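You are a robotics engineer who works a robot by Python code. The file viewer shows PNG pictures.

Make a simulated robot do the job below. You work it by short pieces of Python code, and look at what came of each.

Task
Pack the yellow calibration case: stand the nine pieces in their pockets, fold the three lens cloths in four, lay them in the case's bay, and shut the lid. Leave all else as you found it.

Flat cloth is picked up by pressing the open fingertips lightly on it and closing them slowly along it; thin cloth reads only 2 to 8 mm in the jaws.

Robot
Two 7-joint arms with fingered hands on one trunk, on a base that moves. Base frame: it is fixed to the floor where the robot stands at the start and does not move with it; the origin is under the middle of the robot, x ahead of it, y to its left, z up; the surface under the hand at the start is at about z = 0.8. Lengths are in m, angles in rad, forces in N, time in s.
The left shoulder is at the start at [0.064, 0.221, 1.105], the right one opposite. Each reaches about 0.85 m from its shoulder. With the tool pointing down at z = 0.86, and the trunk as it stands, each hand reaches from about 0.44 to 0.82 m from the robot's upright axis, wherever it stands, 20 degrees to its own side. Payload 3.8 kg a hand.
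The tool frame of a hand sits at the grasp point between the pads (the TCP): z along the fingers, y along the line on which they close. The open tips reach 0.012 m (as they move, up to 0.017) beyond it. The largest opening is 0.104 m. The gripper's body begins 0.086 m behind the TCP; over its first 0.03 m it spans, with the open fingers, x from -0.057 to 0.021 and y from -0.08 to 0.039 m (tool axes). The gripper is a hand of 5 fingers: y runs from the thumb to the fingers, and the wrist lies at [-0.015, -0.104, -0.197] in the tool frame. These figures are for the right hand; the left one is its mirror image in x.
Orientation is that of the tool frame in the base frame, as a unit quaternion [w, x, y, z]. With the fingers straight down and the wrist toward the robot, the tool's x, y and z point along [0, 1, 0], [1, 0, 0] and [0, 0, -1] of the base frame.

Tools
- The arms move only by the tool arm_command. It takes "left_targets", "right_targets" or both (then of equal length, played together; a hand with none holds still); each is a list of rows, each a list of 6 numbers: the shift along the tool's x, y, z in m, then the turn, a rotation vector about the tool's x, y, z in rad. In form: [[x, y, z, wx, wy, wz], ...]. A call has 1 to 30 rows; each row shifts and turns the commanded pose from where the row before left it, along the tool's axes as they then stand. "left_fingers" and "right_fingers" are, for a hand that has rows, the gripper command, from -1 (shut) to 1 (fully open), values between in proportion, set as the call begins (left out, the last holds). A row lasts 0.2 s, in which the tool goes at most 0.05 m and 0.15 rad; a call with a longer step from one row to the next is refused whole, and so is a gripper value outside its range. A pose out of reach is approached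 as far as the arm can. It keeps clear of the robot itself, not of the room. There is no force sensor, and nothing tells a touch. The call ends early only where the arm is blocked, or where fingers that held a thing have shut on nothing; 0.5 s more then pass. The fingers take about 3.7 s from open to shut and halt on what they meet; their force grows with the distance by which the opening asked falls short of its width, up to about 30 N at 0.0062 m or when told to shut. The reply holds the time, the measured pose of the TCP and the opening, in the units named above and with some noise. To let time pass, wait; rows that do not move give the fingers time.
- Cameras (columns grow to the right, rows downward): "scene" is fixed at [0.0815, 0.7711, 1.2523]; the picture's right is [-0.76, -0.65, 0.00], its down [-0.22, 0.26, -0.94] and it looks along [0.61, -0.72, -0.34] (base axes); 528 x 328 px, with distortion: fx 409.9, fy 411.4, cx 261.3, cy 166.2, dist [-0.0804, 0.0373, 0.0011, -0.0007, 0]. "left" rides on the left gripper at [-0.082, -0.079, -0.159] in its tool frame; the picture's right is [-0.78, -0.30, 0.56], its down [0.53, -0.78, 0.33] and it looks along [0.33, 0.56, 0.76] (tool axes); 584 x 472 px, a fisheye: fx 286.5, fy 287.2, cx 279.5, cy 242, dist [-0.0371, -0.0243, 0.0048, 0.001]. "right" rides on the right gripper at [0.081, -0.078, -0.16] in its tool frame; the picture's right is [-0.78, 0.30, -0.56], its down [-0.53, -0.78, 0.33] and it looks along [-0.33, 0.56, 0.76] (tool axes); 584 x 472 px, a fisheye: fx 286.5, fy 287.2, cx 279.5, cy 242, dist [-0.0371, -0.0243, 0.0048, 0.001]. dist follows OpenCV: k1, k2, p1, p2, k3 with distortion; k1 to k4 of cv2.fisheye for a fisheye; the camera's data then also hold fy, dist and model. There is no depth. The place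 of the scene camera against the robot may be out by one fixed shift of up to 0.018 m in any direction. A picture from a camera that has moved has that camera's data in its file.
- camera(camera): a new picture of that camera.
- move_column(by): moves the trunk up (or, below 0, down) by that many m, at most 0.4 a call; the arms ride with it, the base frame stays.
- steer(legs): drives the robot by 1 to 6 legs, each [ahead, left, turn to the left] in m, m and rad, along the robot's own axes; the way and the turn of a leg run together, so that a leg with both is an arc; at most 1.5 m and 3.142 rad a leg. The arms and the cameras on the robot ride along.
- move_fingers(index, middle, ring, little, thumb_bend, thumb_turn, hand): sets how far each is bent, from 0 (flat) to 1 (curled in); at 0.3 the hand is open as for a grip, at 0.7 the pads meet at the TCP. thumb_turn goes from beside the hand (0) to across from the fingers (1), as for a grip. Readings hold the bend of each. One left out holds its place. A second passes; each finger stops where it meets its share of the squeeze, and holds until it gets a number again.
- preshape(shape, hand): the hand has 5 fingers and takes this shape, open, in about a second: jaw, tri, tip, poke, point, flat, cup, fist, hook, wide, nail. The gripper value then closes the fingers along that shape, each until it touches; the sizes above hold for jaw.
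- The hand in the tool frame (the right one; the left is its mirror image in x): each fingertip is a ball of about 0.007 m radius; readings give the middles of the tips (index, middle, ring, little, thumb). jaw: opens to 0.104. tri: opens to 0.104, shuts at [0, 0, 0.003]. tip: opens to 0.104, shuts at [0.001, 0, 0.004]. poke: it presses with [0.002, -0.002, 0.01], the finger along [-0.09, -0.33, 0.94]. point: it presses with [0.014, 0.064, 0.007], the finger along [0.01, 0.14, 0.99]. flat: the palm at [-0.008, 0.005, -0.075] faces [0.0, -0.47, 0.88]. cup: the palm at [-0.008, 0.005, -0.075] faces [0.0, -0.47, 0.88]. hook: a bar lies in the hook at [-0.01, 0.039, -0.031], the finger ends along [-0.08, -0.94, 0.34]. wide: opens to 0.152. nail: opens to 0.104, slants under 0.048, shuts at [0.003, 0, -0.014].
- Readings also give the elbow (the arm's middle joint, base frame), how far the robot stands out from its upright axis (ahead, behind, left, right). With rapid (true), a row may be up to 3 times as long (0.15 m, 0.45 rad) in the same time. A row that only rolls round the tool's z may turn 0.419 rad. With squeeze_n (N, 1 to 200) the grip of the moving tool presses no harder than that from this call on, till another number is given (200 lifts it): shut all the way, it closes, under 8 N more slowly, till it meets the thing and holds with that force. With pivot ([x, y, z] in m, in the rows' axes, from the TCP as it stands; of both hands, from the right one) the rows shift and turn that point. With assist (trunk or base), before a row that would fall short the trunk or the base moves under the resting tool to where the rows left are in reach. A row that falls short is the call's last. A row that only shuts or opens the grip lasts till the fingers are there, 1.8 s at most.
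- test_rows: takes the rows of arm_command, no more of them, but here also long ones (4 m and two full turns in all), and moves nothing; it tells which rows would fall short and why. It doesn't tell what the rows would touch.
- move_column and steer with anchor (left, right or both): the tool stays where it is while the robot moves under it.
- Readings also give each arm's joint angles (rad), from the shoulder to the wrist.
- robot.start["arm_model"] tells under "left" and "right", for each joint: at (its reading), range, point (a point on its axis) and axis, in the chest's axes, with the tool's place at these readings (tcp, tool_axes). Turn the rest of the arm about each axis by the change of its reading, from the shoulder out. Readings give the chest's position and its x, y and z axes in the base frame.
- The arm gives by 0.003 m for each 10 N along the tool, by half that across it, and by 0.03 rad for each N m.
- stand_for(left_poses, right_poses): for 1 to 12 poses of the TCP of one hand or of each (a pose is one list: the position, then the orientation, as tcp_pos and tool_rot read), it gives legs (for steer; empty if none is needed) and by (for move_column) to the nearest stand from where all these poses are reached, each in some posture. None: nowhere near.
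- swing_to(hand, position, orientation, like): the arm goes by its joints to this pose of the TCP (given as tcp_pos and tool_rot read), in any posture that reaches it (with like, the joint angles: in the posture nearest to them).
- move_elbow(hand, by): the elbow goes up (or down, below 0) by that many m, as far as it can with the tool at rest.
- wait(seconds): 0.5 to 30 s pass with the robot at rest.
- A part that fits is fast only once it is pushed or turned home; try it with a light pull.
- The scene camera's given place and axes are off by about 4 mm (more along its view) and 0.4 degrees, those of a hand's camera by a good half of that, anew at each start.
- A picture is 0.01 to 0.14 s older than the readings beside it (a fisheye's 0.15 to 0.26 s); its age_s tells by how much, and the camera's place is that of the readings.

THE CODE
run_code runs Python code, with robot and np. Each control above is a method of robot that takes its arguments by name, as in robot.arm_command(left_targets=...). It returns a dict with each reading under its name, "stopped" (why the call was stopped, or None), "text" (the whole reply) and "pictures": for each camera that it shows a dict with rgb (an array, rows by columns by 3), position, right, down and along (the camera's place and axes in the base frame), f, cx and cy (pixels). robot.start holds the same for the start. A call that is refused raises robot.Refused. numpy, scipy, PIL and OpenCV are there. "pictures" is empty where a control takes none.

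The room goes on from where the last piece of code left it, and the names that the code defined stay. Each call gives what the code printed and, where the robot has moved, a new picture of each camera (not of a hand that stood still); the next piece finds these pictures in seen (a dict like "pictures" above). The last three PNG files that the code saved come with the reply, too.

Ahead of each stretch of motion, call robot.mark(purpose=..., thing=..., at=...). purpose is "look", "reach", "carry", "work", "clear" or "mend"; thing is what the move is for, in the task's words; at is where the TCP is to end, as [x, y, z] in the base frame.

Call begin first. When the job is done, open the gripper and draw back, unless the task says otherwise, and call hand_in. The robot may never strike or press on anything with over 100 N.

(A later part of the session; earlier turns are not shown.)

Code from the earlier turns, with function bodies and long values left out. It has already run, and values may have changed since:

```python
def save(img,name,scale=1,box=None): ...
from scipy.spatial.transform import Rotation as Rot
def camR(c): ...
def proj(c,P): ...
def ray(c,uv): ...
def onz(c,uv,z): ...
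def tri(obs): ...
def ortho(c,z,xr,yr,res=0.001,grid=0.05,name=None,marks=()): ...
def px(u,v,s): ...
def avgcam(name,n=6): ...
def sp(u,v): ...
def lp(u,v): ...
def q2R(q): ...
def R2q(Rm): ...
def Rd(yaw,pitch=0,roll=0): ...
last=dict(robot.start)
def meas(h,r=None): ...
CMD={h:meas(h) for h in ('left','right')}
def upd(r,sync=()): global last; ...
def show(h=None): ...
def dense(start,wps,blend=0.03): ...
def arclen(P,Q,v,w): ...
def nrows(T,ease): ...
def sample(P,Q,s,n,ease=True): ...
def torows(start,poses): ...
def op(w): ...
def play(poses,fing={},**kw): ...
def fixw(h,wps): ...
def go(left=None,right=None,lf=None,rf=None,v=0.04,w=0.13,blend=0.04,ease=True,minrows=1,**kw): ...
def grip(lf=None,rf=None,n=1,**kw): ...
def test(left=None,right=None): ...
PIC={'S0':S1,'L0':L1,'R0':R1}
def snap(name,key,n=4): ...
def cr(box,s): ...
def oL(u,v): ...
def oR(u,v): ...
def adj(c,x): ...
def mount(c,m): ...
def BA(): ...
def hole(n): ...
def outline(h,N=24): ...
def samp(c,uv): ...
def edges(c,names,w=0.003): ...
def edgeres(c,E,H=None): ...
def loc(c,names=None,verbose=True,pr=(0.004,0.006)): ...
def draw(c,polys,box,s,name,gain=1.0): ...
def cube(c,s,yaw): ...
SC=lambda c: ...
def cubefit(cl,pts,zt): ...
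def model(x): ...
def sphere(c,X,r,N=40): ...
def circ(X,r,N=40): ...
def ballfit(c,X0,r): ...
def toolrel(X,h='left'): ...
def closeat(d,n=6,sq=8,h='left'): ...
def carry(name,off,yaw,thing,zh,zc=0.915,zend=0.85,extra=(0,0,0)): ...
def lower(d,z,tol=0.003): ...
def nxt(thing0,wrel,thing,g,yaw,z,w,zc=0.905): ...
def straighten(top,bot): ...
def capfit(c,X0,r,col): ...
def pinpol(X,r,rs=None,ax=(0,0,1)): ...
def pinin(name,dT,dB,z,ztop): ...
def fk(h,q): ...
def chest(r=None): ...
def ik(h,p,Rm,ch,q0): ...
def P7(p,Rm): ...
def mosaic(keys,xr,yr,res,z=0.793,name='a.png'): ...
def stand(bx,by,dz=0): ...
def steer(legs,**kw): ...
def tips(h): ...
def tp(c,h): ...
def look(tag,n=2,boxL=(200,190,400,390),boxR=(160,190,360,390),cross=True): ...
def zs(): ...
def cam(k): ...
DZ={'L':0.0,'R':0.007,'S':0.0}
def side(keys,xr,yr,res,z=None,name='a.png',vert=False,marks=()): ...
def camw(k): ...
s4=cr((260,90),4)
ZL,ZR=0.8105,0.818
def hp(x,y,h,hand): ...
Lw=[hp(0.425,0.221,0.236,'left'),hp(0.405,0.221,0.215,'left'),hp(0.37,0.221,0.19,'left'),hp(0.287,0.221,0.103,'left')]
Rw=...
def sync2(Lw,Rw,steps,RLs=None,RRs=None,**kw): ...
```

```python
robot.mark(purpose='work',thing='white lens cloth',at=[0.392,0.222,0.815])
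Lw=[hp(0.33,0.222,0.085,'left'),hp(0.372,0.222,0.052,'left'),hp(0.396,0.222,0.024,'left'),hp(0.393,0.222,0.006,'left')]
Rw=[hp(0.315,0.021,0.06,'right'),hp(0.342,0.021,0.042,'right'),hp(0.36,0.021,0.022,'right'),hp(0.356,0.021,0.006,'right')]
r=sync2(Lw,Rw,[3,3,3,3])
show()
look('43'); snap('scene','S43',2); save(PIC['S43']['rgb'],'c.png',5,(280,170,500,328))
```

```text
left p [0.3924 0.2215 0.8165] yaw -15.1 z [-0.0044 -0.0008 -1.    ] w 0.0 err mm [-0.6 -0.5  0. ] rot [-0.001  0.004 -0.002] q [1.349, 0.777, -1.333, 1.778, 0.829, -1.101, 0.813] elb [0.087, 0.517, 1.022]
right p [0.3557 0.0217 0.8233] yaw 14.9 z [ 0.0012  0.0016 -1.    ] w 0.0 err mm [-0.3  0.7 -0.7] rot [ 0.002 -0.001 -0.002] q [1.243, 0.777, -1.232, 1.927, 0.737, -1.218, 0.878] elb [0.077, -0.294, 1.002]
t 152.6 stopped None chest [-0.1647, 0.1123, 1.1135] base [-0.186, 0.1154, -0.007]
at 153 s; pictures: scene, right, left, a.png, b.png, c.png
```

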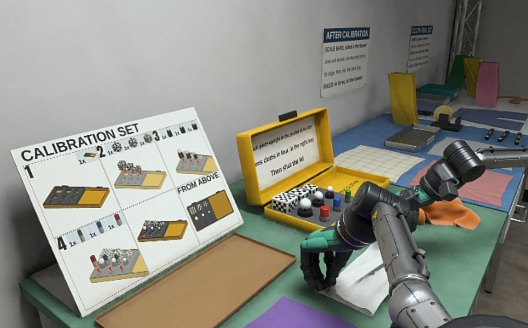

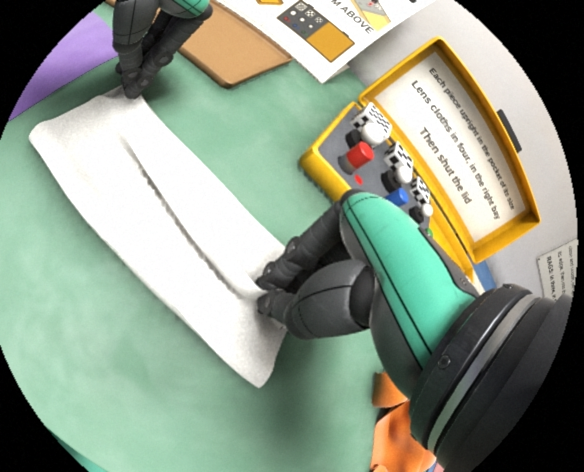

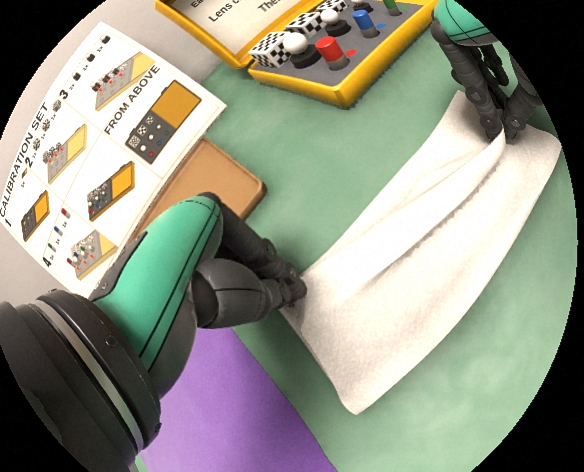

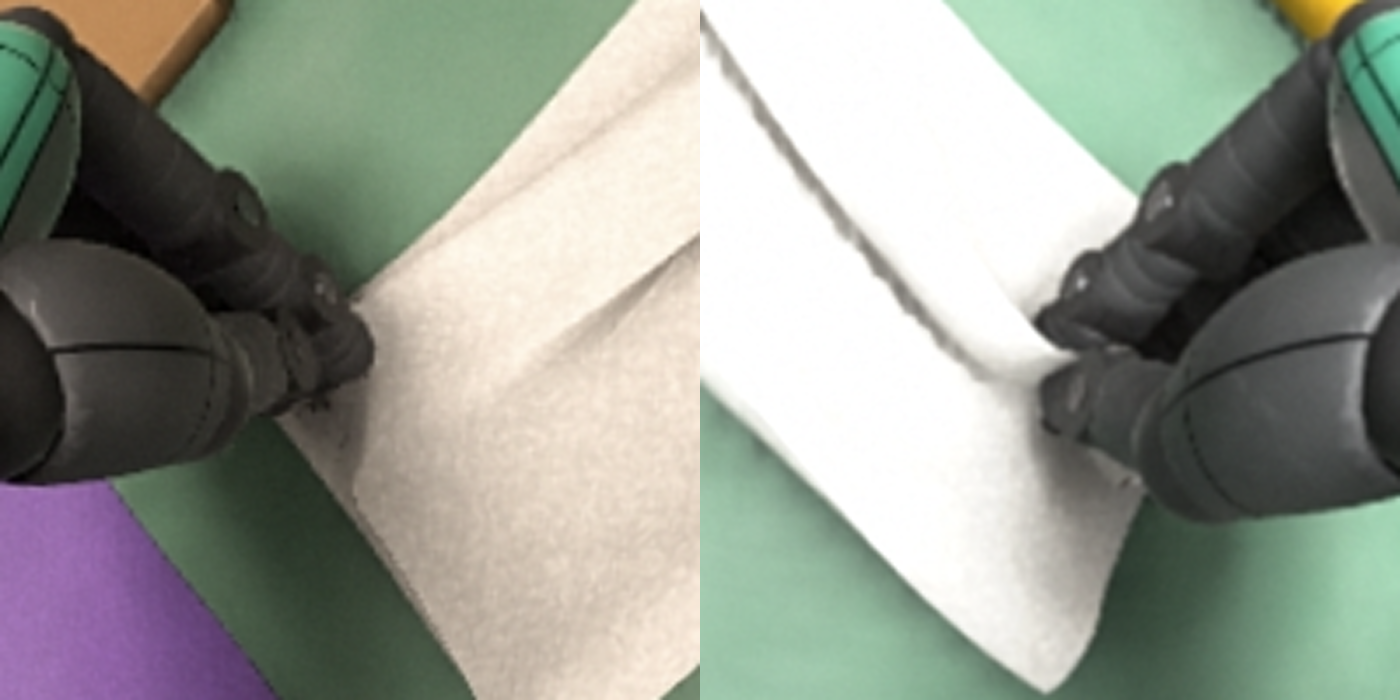

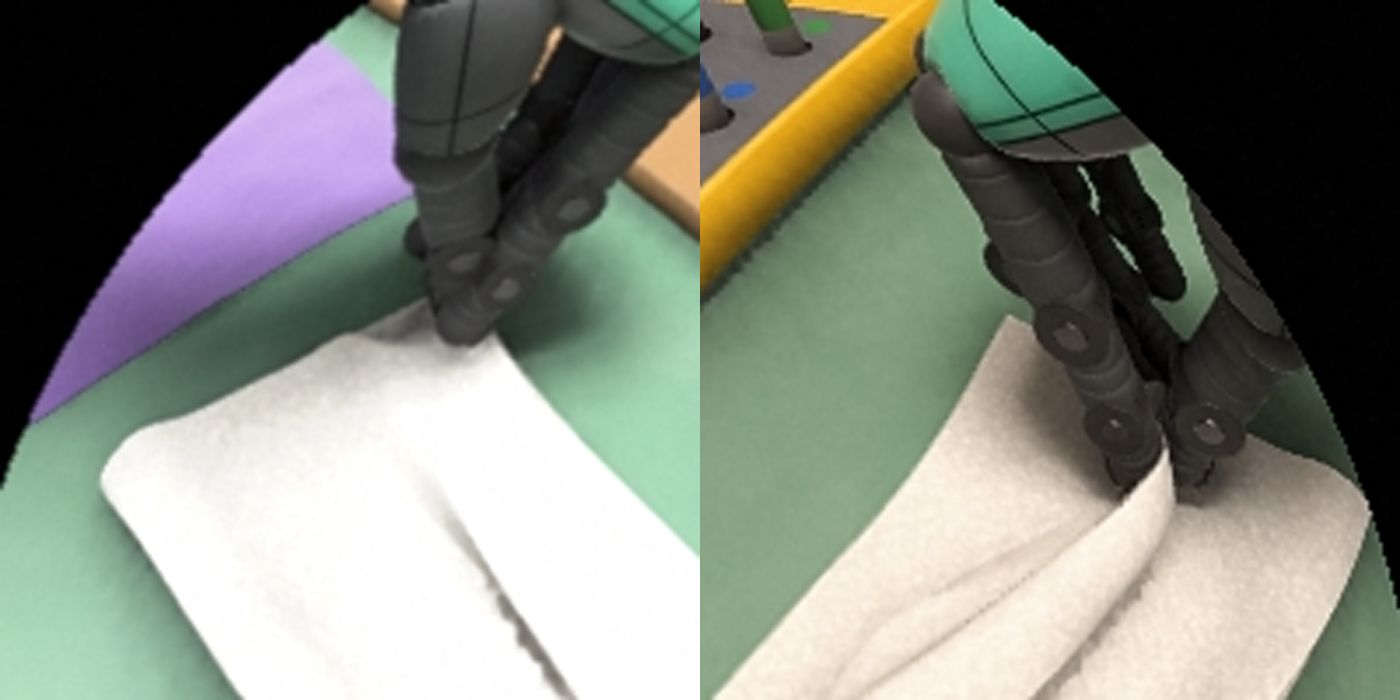

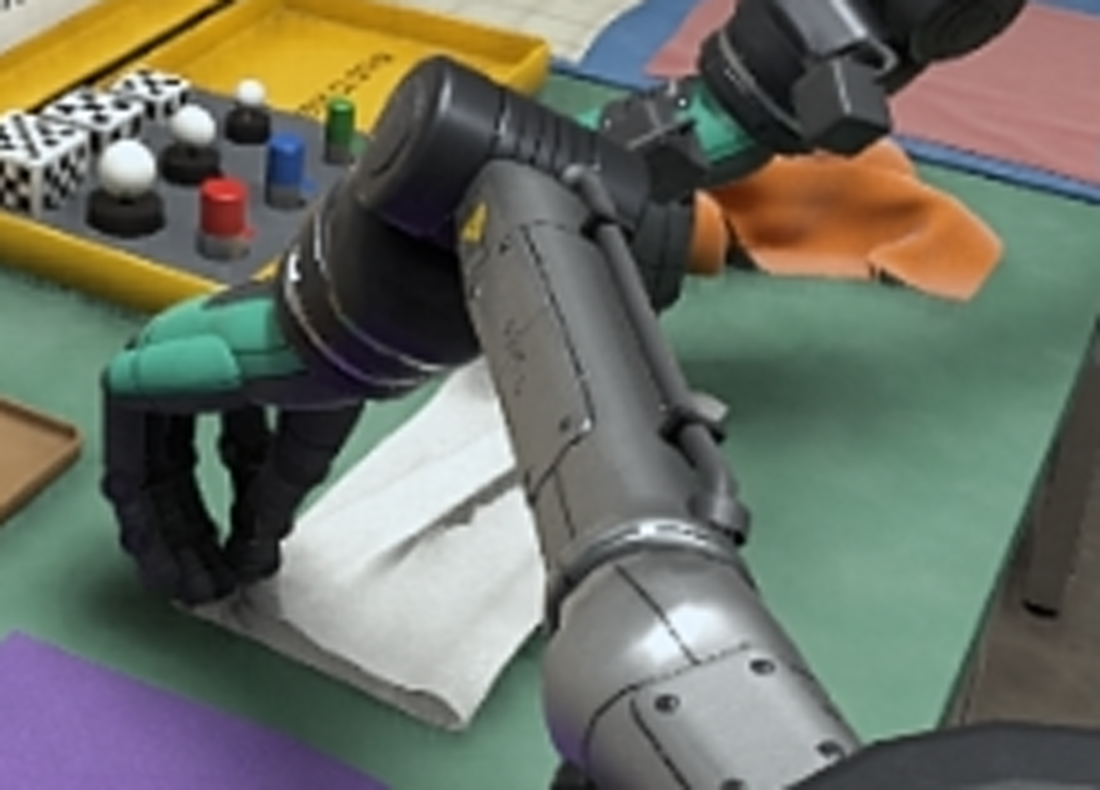

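```python
robot.mark(purpose='clear',thing='white lens cloth',at=[0.40,0.222,0.86])
Lw=[hp(0.402,0.222,0.008,'left'),hp(0.404,0.223,0.012,'left')]
Rw=[hp(0.374,0.025,0.004,'right'),hp(0.378,0.026,0.004,'right')]
r=sync2(Lw,Rw,[7,2],lf=op(0.045),rf=op(0.045))
show()
look('44'); snap('scene','S44',2); save(PIC['S44']['rgb'],'c.png',5,(280,170,500,328))
```

```text
left p [0.403  0.2224 0.8229] yaw -15.0 z [-0.0056  0.0007 -1.    ] w 0.0452 err mm [-1.  -0.6  0.4] rot [0.001 0.006 0.001] q [1.363, 0.759, -1.323, 1.74, 0.85, -1.103, 0.785] elb [0.092, 0.5132, 1.0242]
right p [0.3773 0.0263 0.8207] yaw 14.9 z [-0.0004  0.0028 -1.    ] w 0.0444 err mm [-0.7  0.3 -1.3] rot [ 0.003  0.    -0.002] q [1.255, 0.721, -1.229, 1.831, 0.745, -1.197, 0.836] elb [0.0871, -0.281, 1.0]
t 155.0 stopped None chest [-0.1645, 0.1122, 1.1135] base [-0.186, 0.1154, -0.007]
at 155 s; pictures: scene, right, left, a.png, b.png, c.png
```

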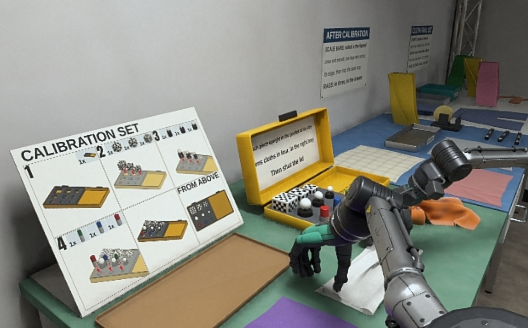

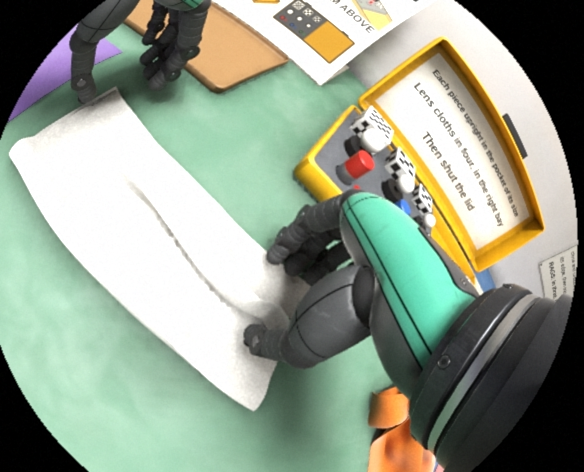

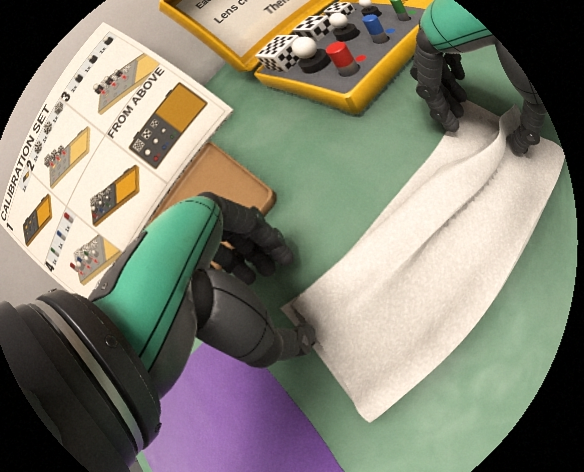

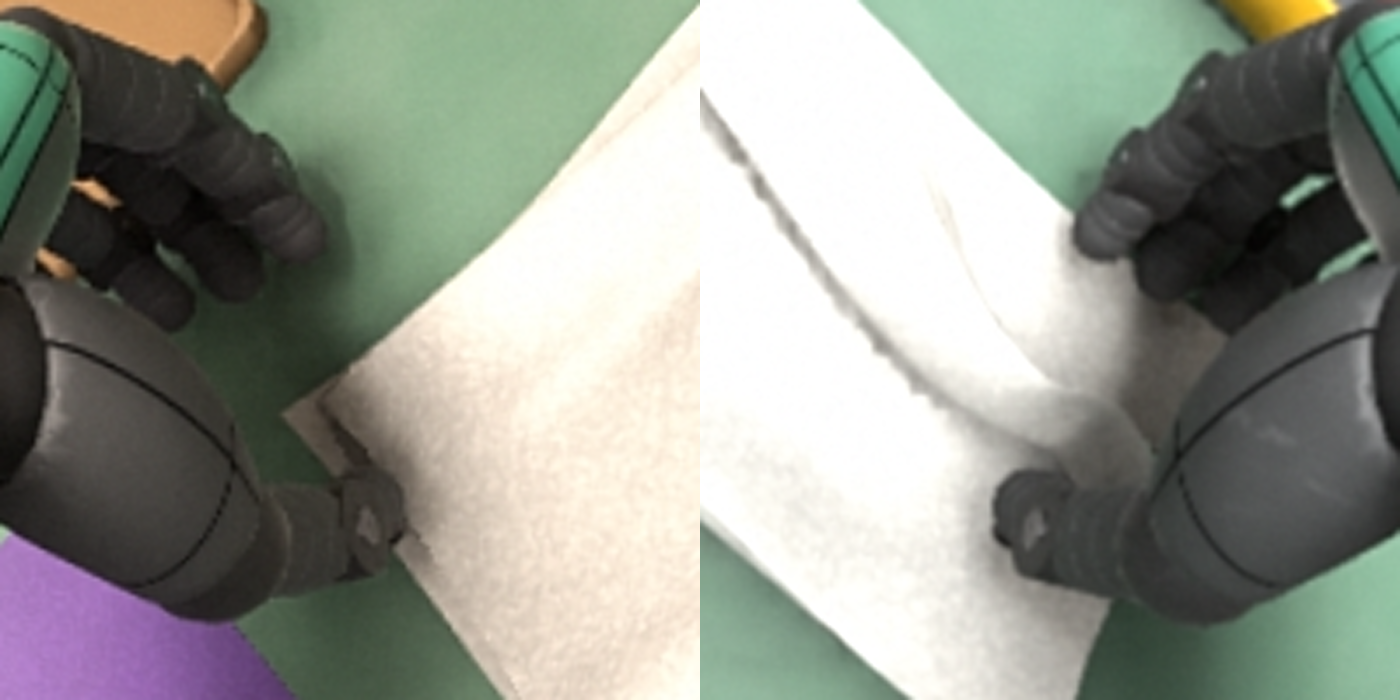

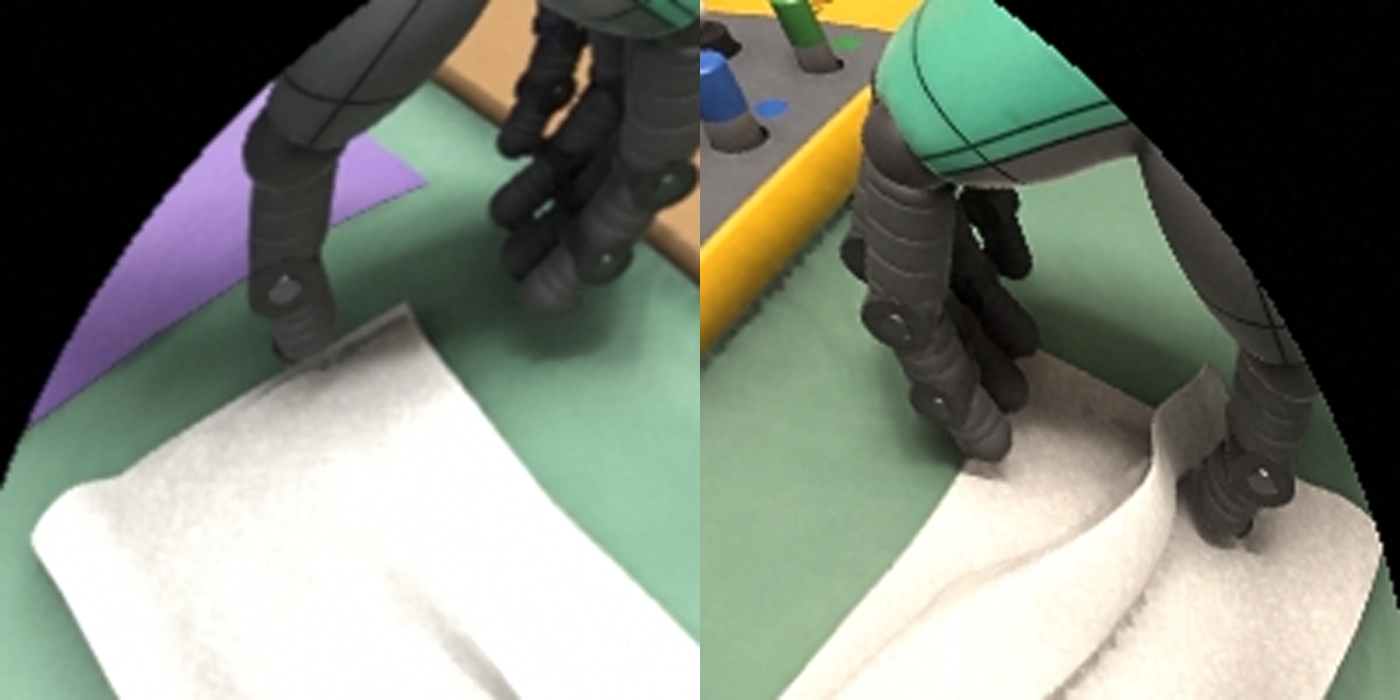

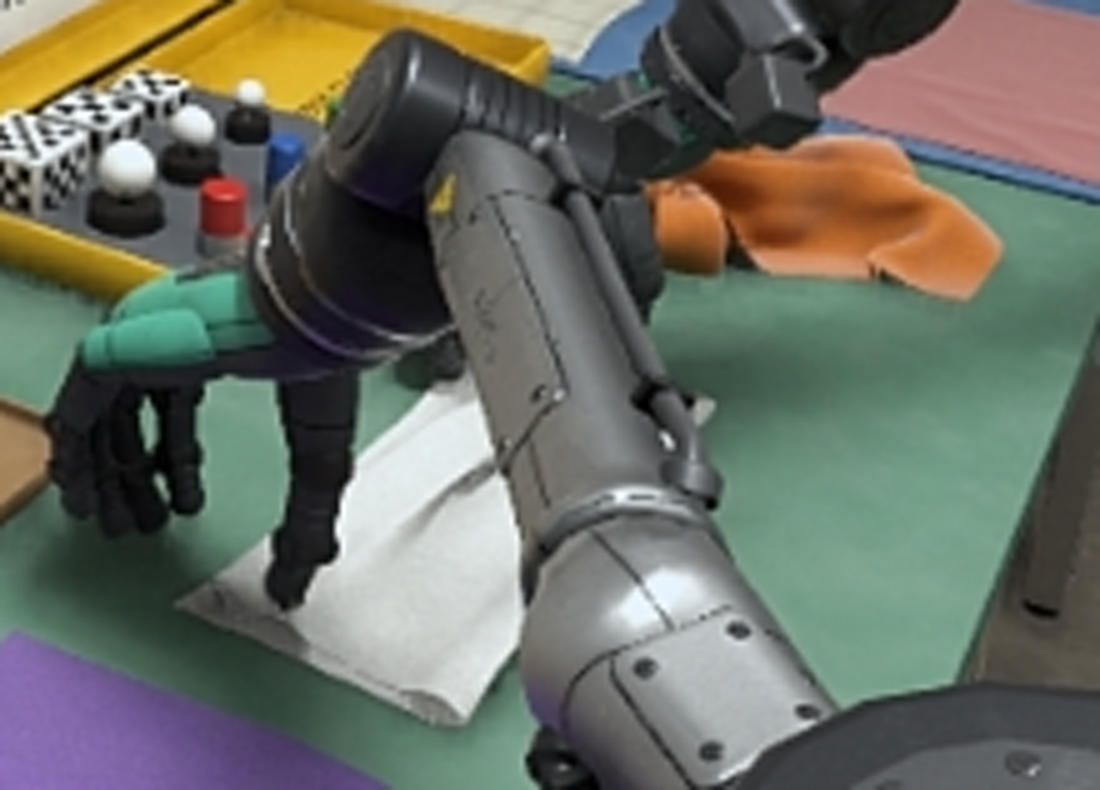

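```python
save(PIC['L44']['rgb'],'a.png',6,(380,60,580,260)); save(PIC['R44']['rgb'],'b.png',6,(130,200,330,400))
side(['L44','R44'],(0.25,0.47),(-0.06,0.28),0.0005,z=0.797,name='c.png')
cw=camw('L44')
for uv in [(370+505/3.5,365/3.5),(370+455/3.5,420/3.5),(370+450/3.5,470/3.5)]:
    v=ray(cw,uv)
    print([cw['position']+v*(y-cw['position'][1])/v[1] for y in (-0.005,0.01,0.025,0.04)])
```

```text
[array([ 0.3632, -0.005 ,  0.8186]), array([0.3581, 0.01  , 0.833 ]), array([0.353 , 0.025 , 0.8474]), array([0.3479, 0.04  , 0.8619])]
[array([ 0.378 , -0.005 ,  0.7888]), array([0.3717, 0.01  , 0.8058]), array([0.3653, 0.025 , 0.8229]), array([0.3589, 0.04  , 0.8399])]
[array([ 0.3794, -0.005 ,  0.7678]), array([0.3729, 0.01  , 0.7867]), array([0.3664, 0.025 , 0.8056]), array([0.3599, 0.04  , 0.8245])]
at 155 s; pictures: a.png, b.png, c.png
```

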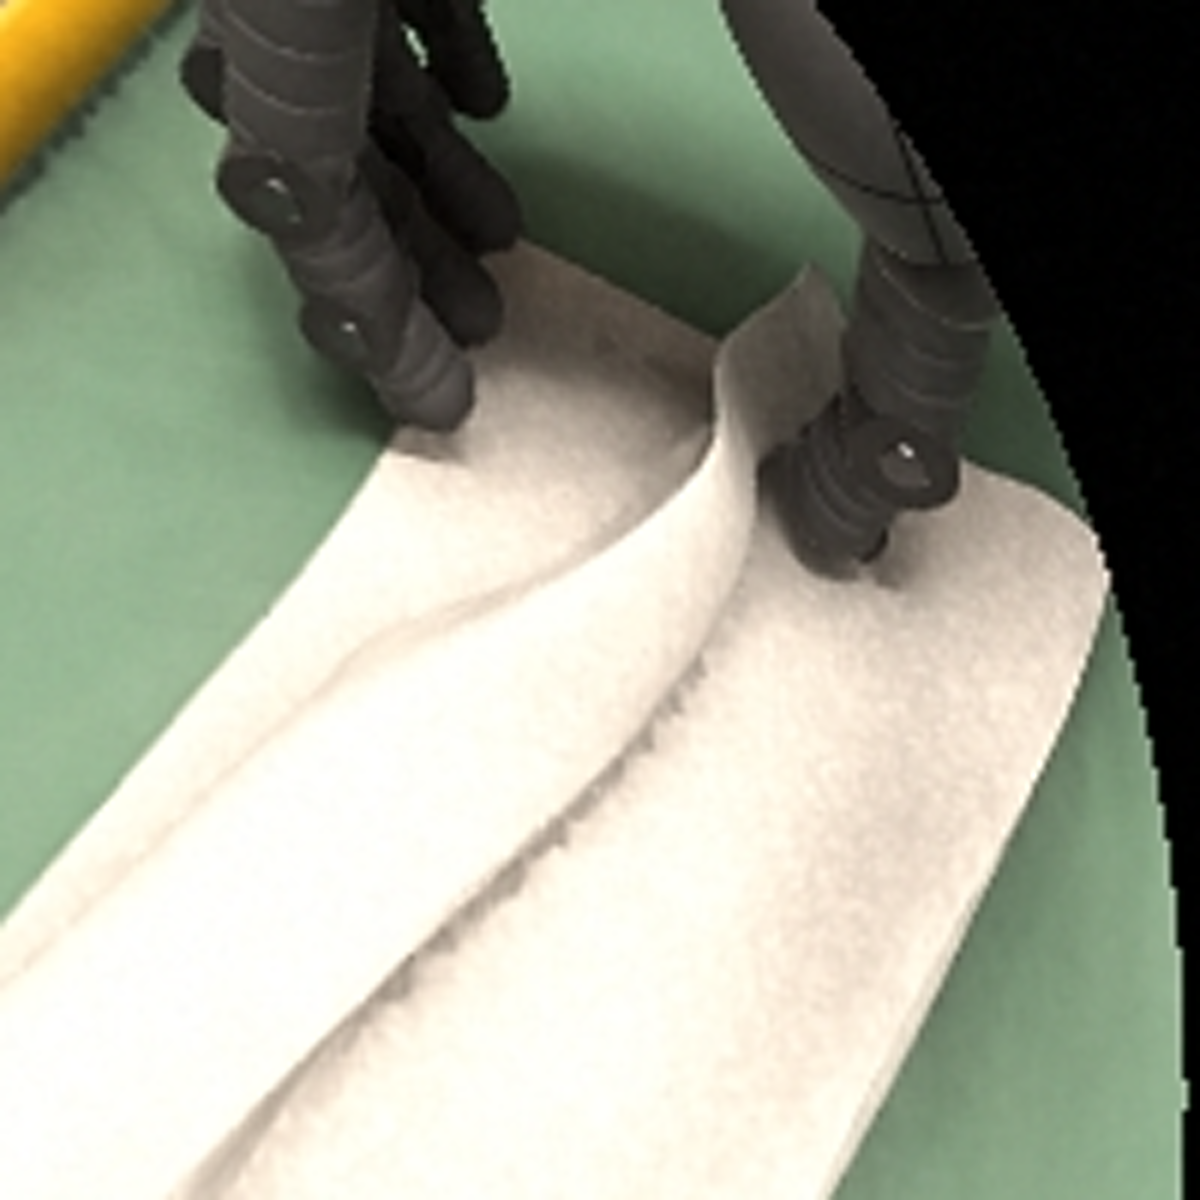

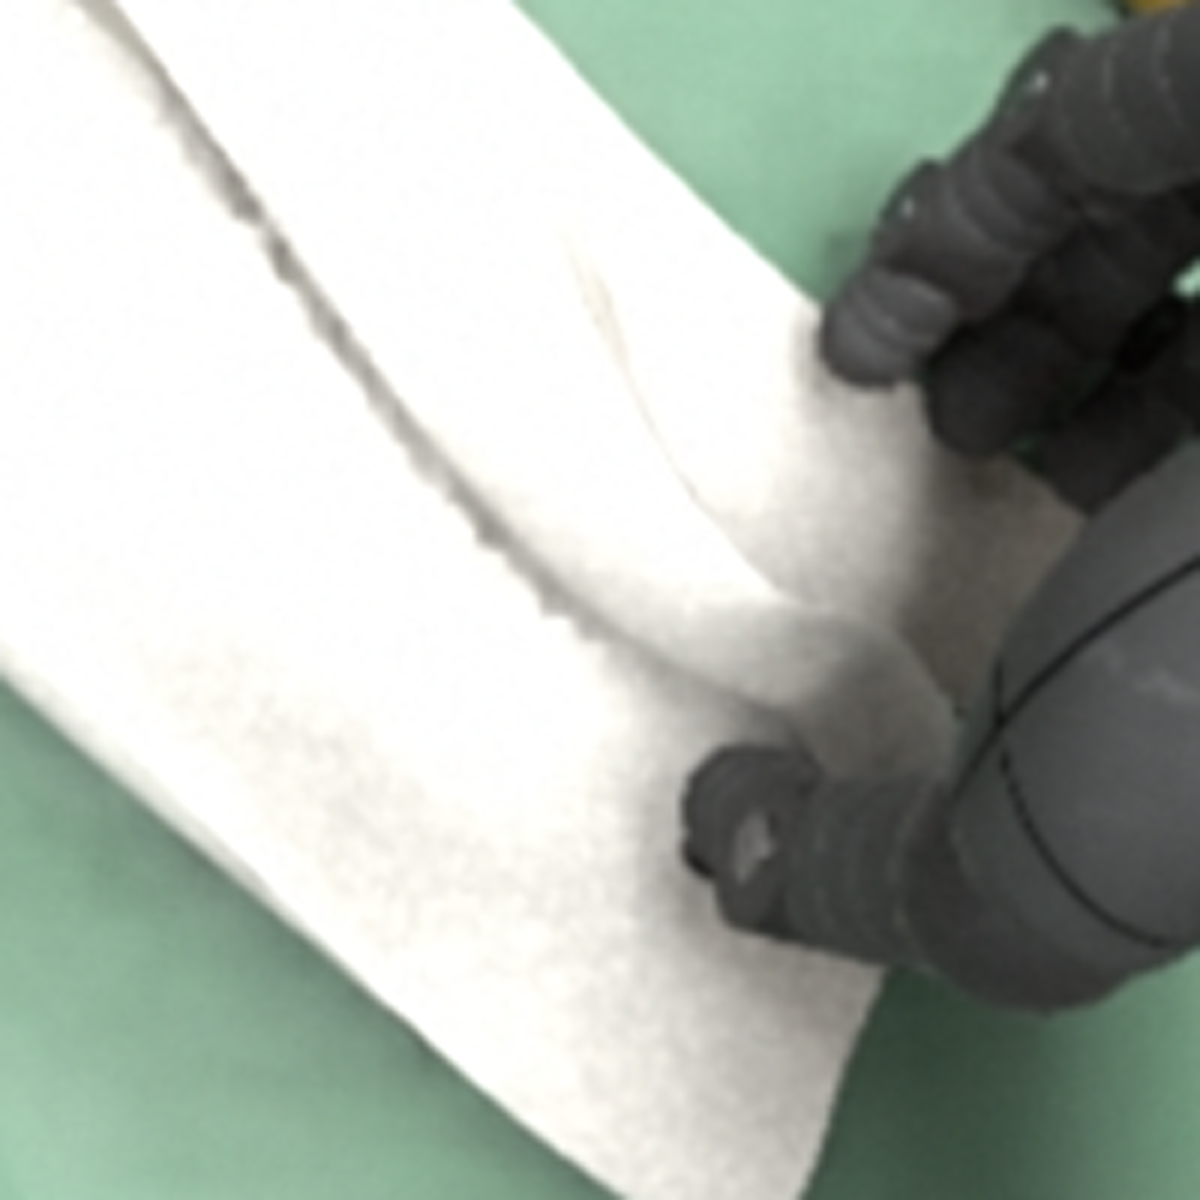

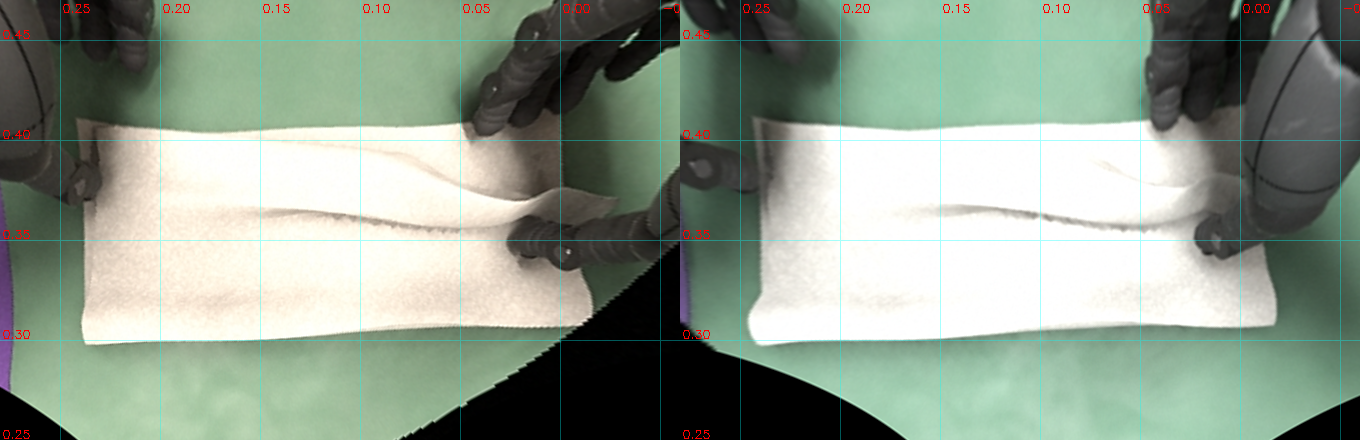

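```python
robot.mark(purpose='work',thing='white lens cloth',at=[0.33,0.015,0.828])
def tcp_for_tip(h,xy,hh,Rm,tip=None):
    t=np.mean(last[h+'_fingertips'][:2],0) if tip is None else np.array(tip)
    return np.array([xy[0],xy[1],(ZL if h=='left' else ZR)-0.004+hh])-Rm@t
Rs=Rd(8,-20)
W=[tcp_for_tip('right',(0.392,0.022),0.012,Rs),tcp_for_tip('right',(0.368,0.02),0.014,Rs),tcp_for_tip('right',(0.353,0.02),0.008,Rs),tcp_for_tip('right',(0.352,0.02),0.003,Rs)]
r=sync2(None,W,[4,3,2,2],RRs=[Rs]*4)
show('right')
look('45'); save(PIC['L45']['rgb'],'a.png',6,(380,60,580,260)); save(PIC['R45']['rgb'],'b.png',6,(130,170,330,370))
```

```text
right p [0.3253 0.0193 0.8301] yaw 7.9 z [-0.3376 -0.0429 -0.9403] w 0.0444 err mm [ 0.1  0.5 -1.2] rot [ 0.004 -0.001 -0.002] q [1.332, 0.656, -1.211, 1.772, 1.028, -1.525, 0.88] elb [0.104, -0.266, 1.0121]
t 157.6 stopped None chest [-0.1642, 0.1122, 1.1127] base [-0.186, 0.1154, -0.007]
at 158 s; pictures: scene, right, a.png, b.png
```

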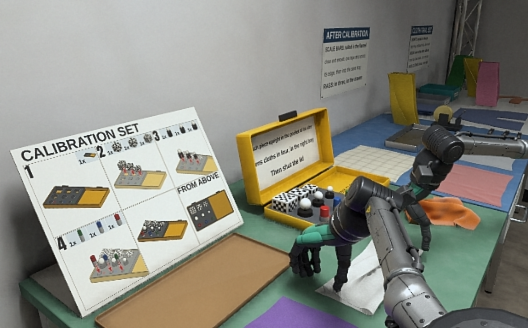

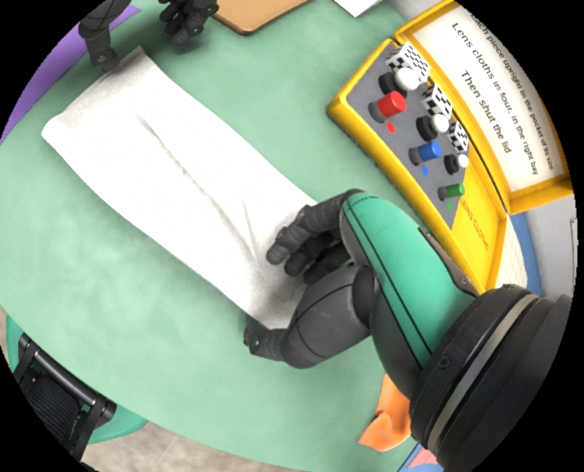

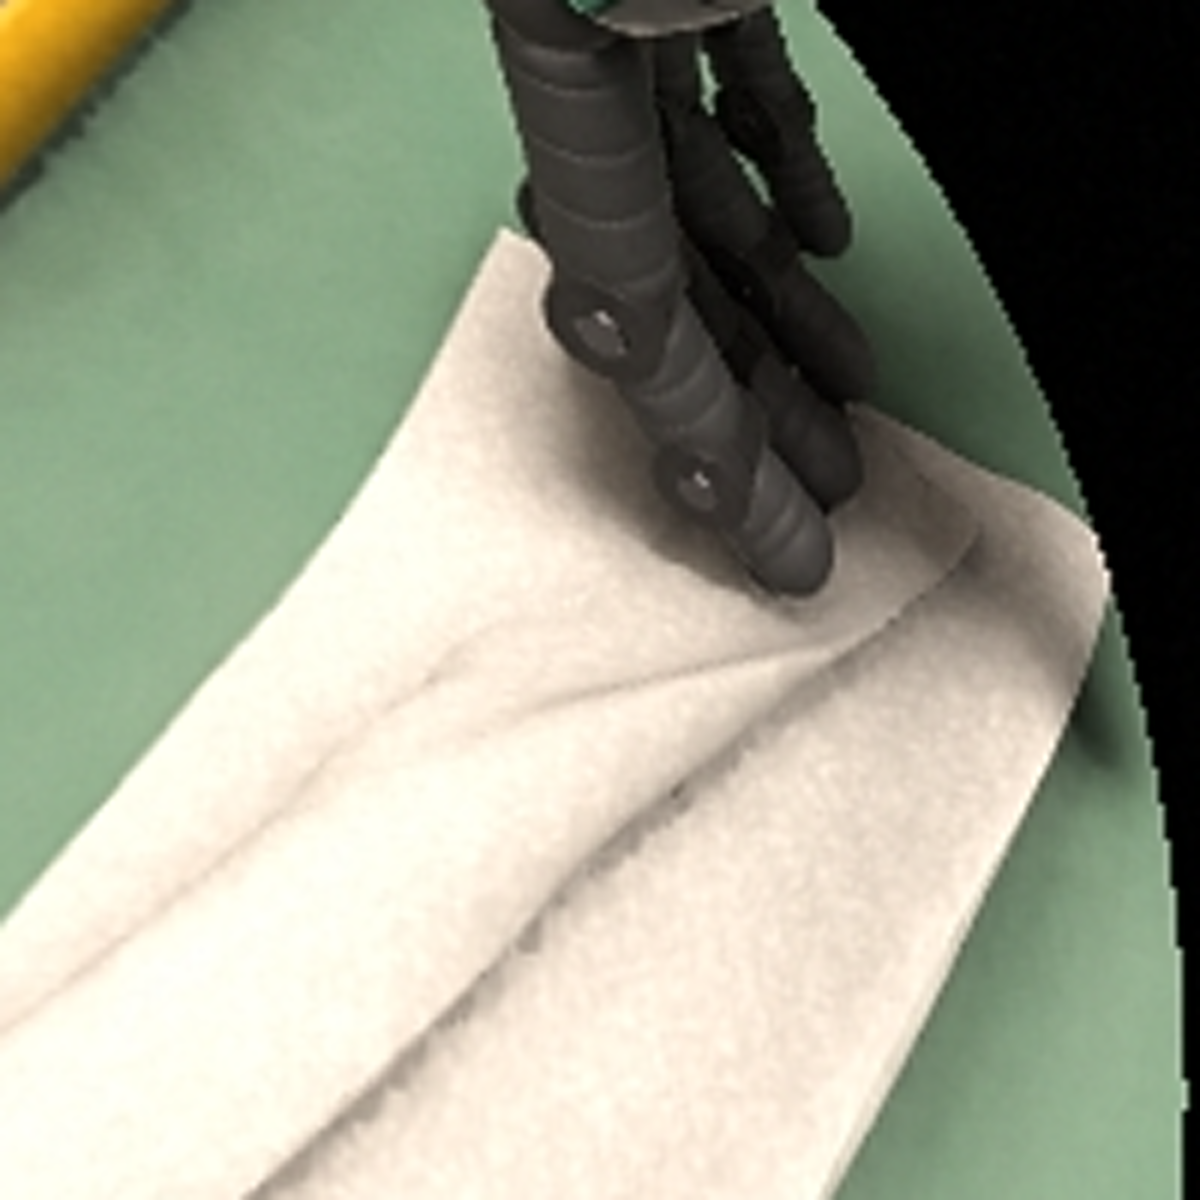

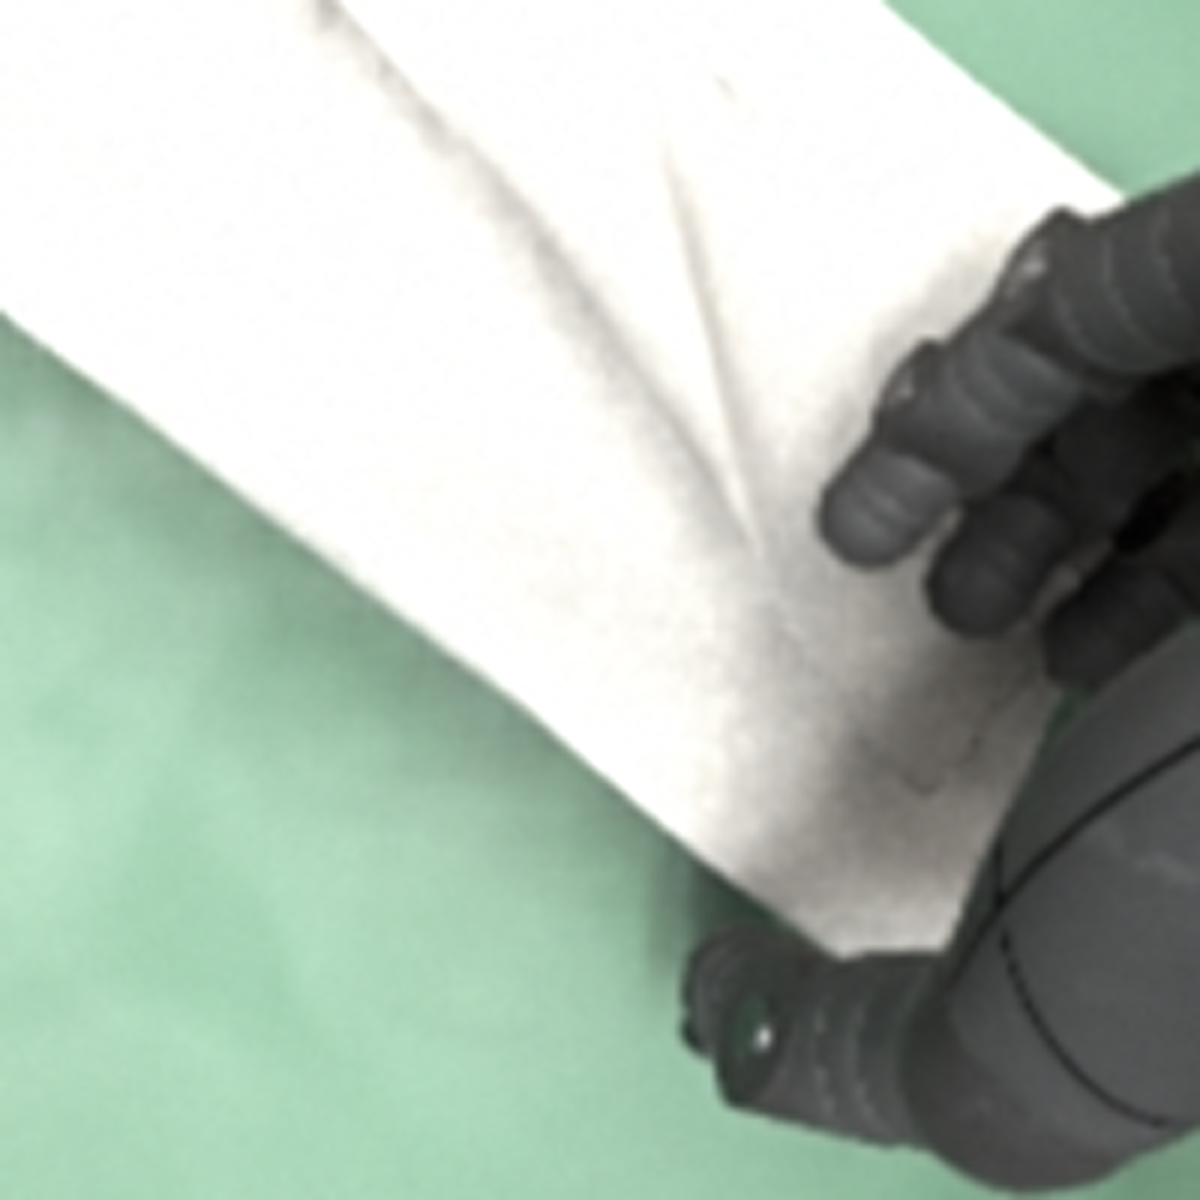

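```python
robot.mark(purpose='work',thing='white lens cloth',at=[0.37,0.018,0.83])
W=[tcp_for_tip('right',(0.353,0.02),0.0015,Rs),tcp_for_tip('right',(0.39,0.018),0.0015,Rs)]
r=sync2(None,W,[1,6],RRs=[Rs]*2)
show('right')
look('46'); save(PIC['L46']['rgb'],'a.png',6,(380,60,580,260)); save(PIC['R46']['rgb'],'b.png',6,(130,170,330,370))
side(['L46','R46'],(0.25,0.47),(-0.06,0.28),0.0005,z=0.797,name='c.png')
```

```text
right p [0.363  0.0174 0.8286] yaw 8.1 z [-0.3378 -0.0406 -0.9404] w 0.0444 err mm [-0.2  0.6 -1.2] rot [ 0.007 -0.001 -0.   ] q [1.358, 0.586, -1.203, 1.602, 1.031, -1.494, 0.785] elb [0.116, -0.2481, 1.0139]
t 159.4 stopped None chest [-0.1641, 0.1123, 1.1127] base [-0.186, 0.1154, -0.007]
at 159 s; pictures: scene, right, a.png, b.png, c.png
```

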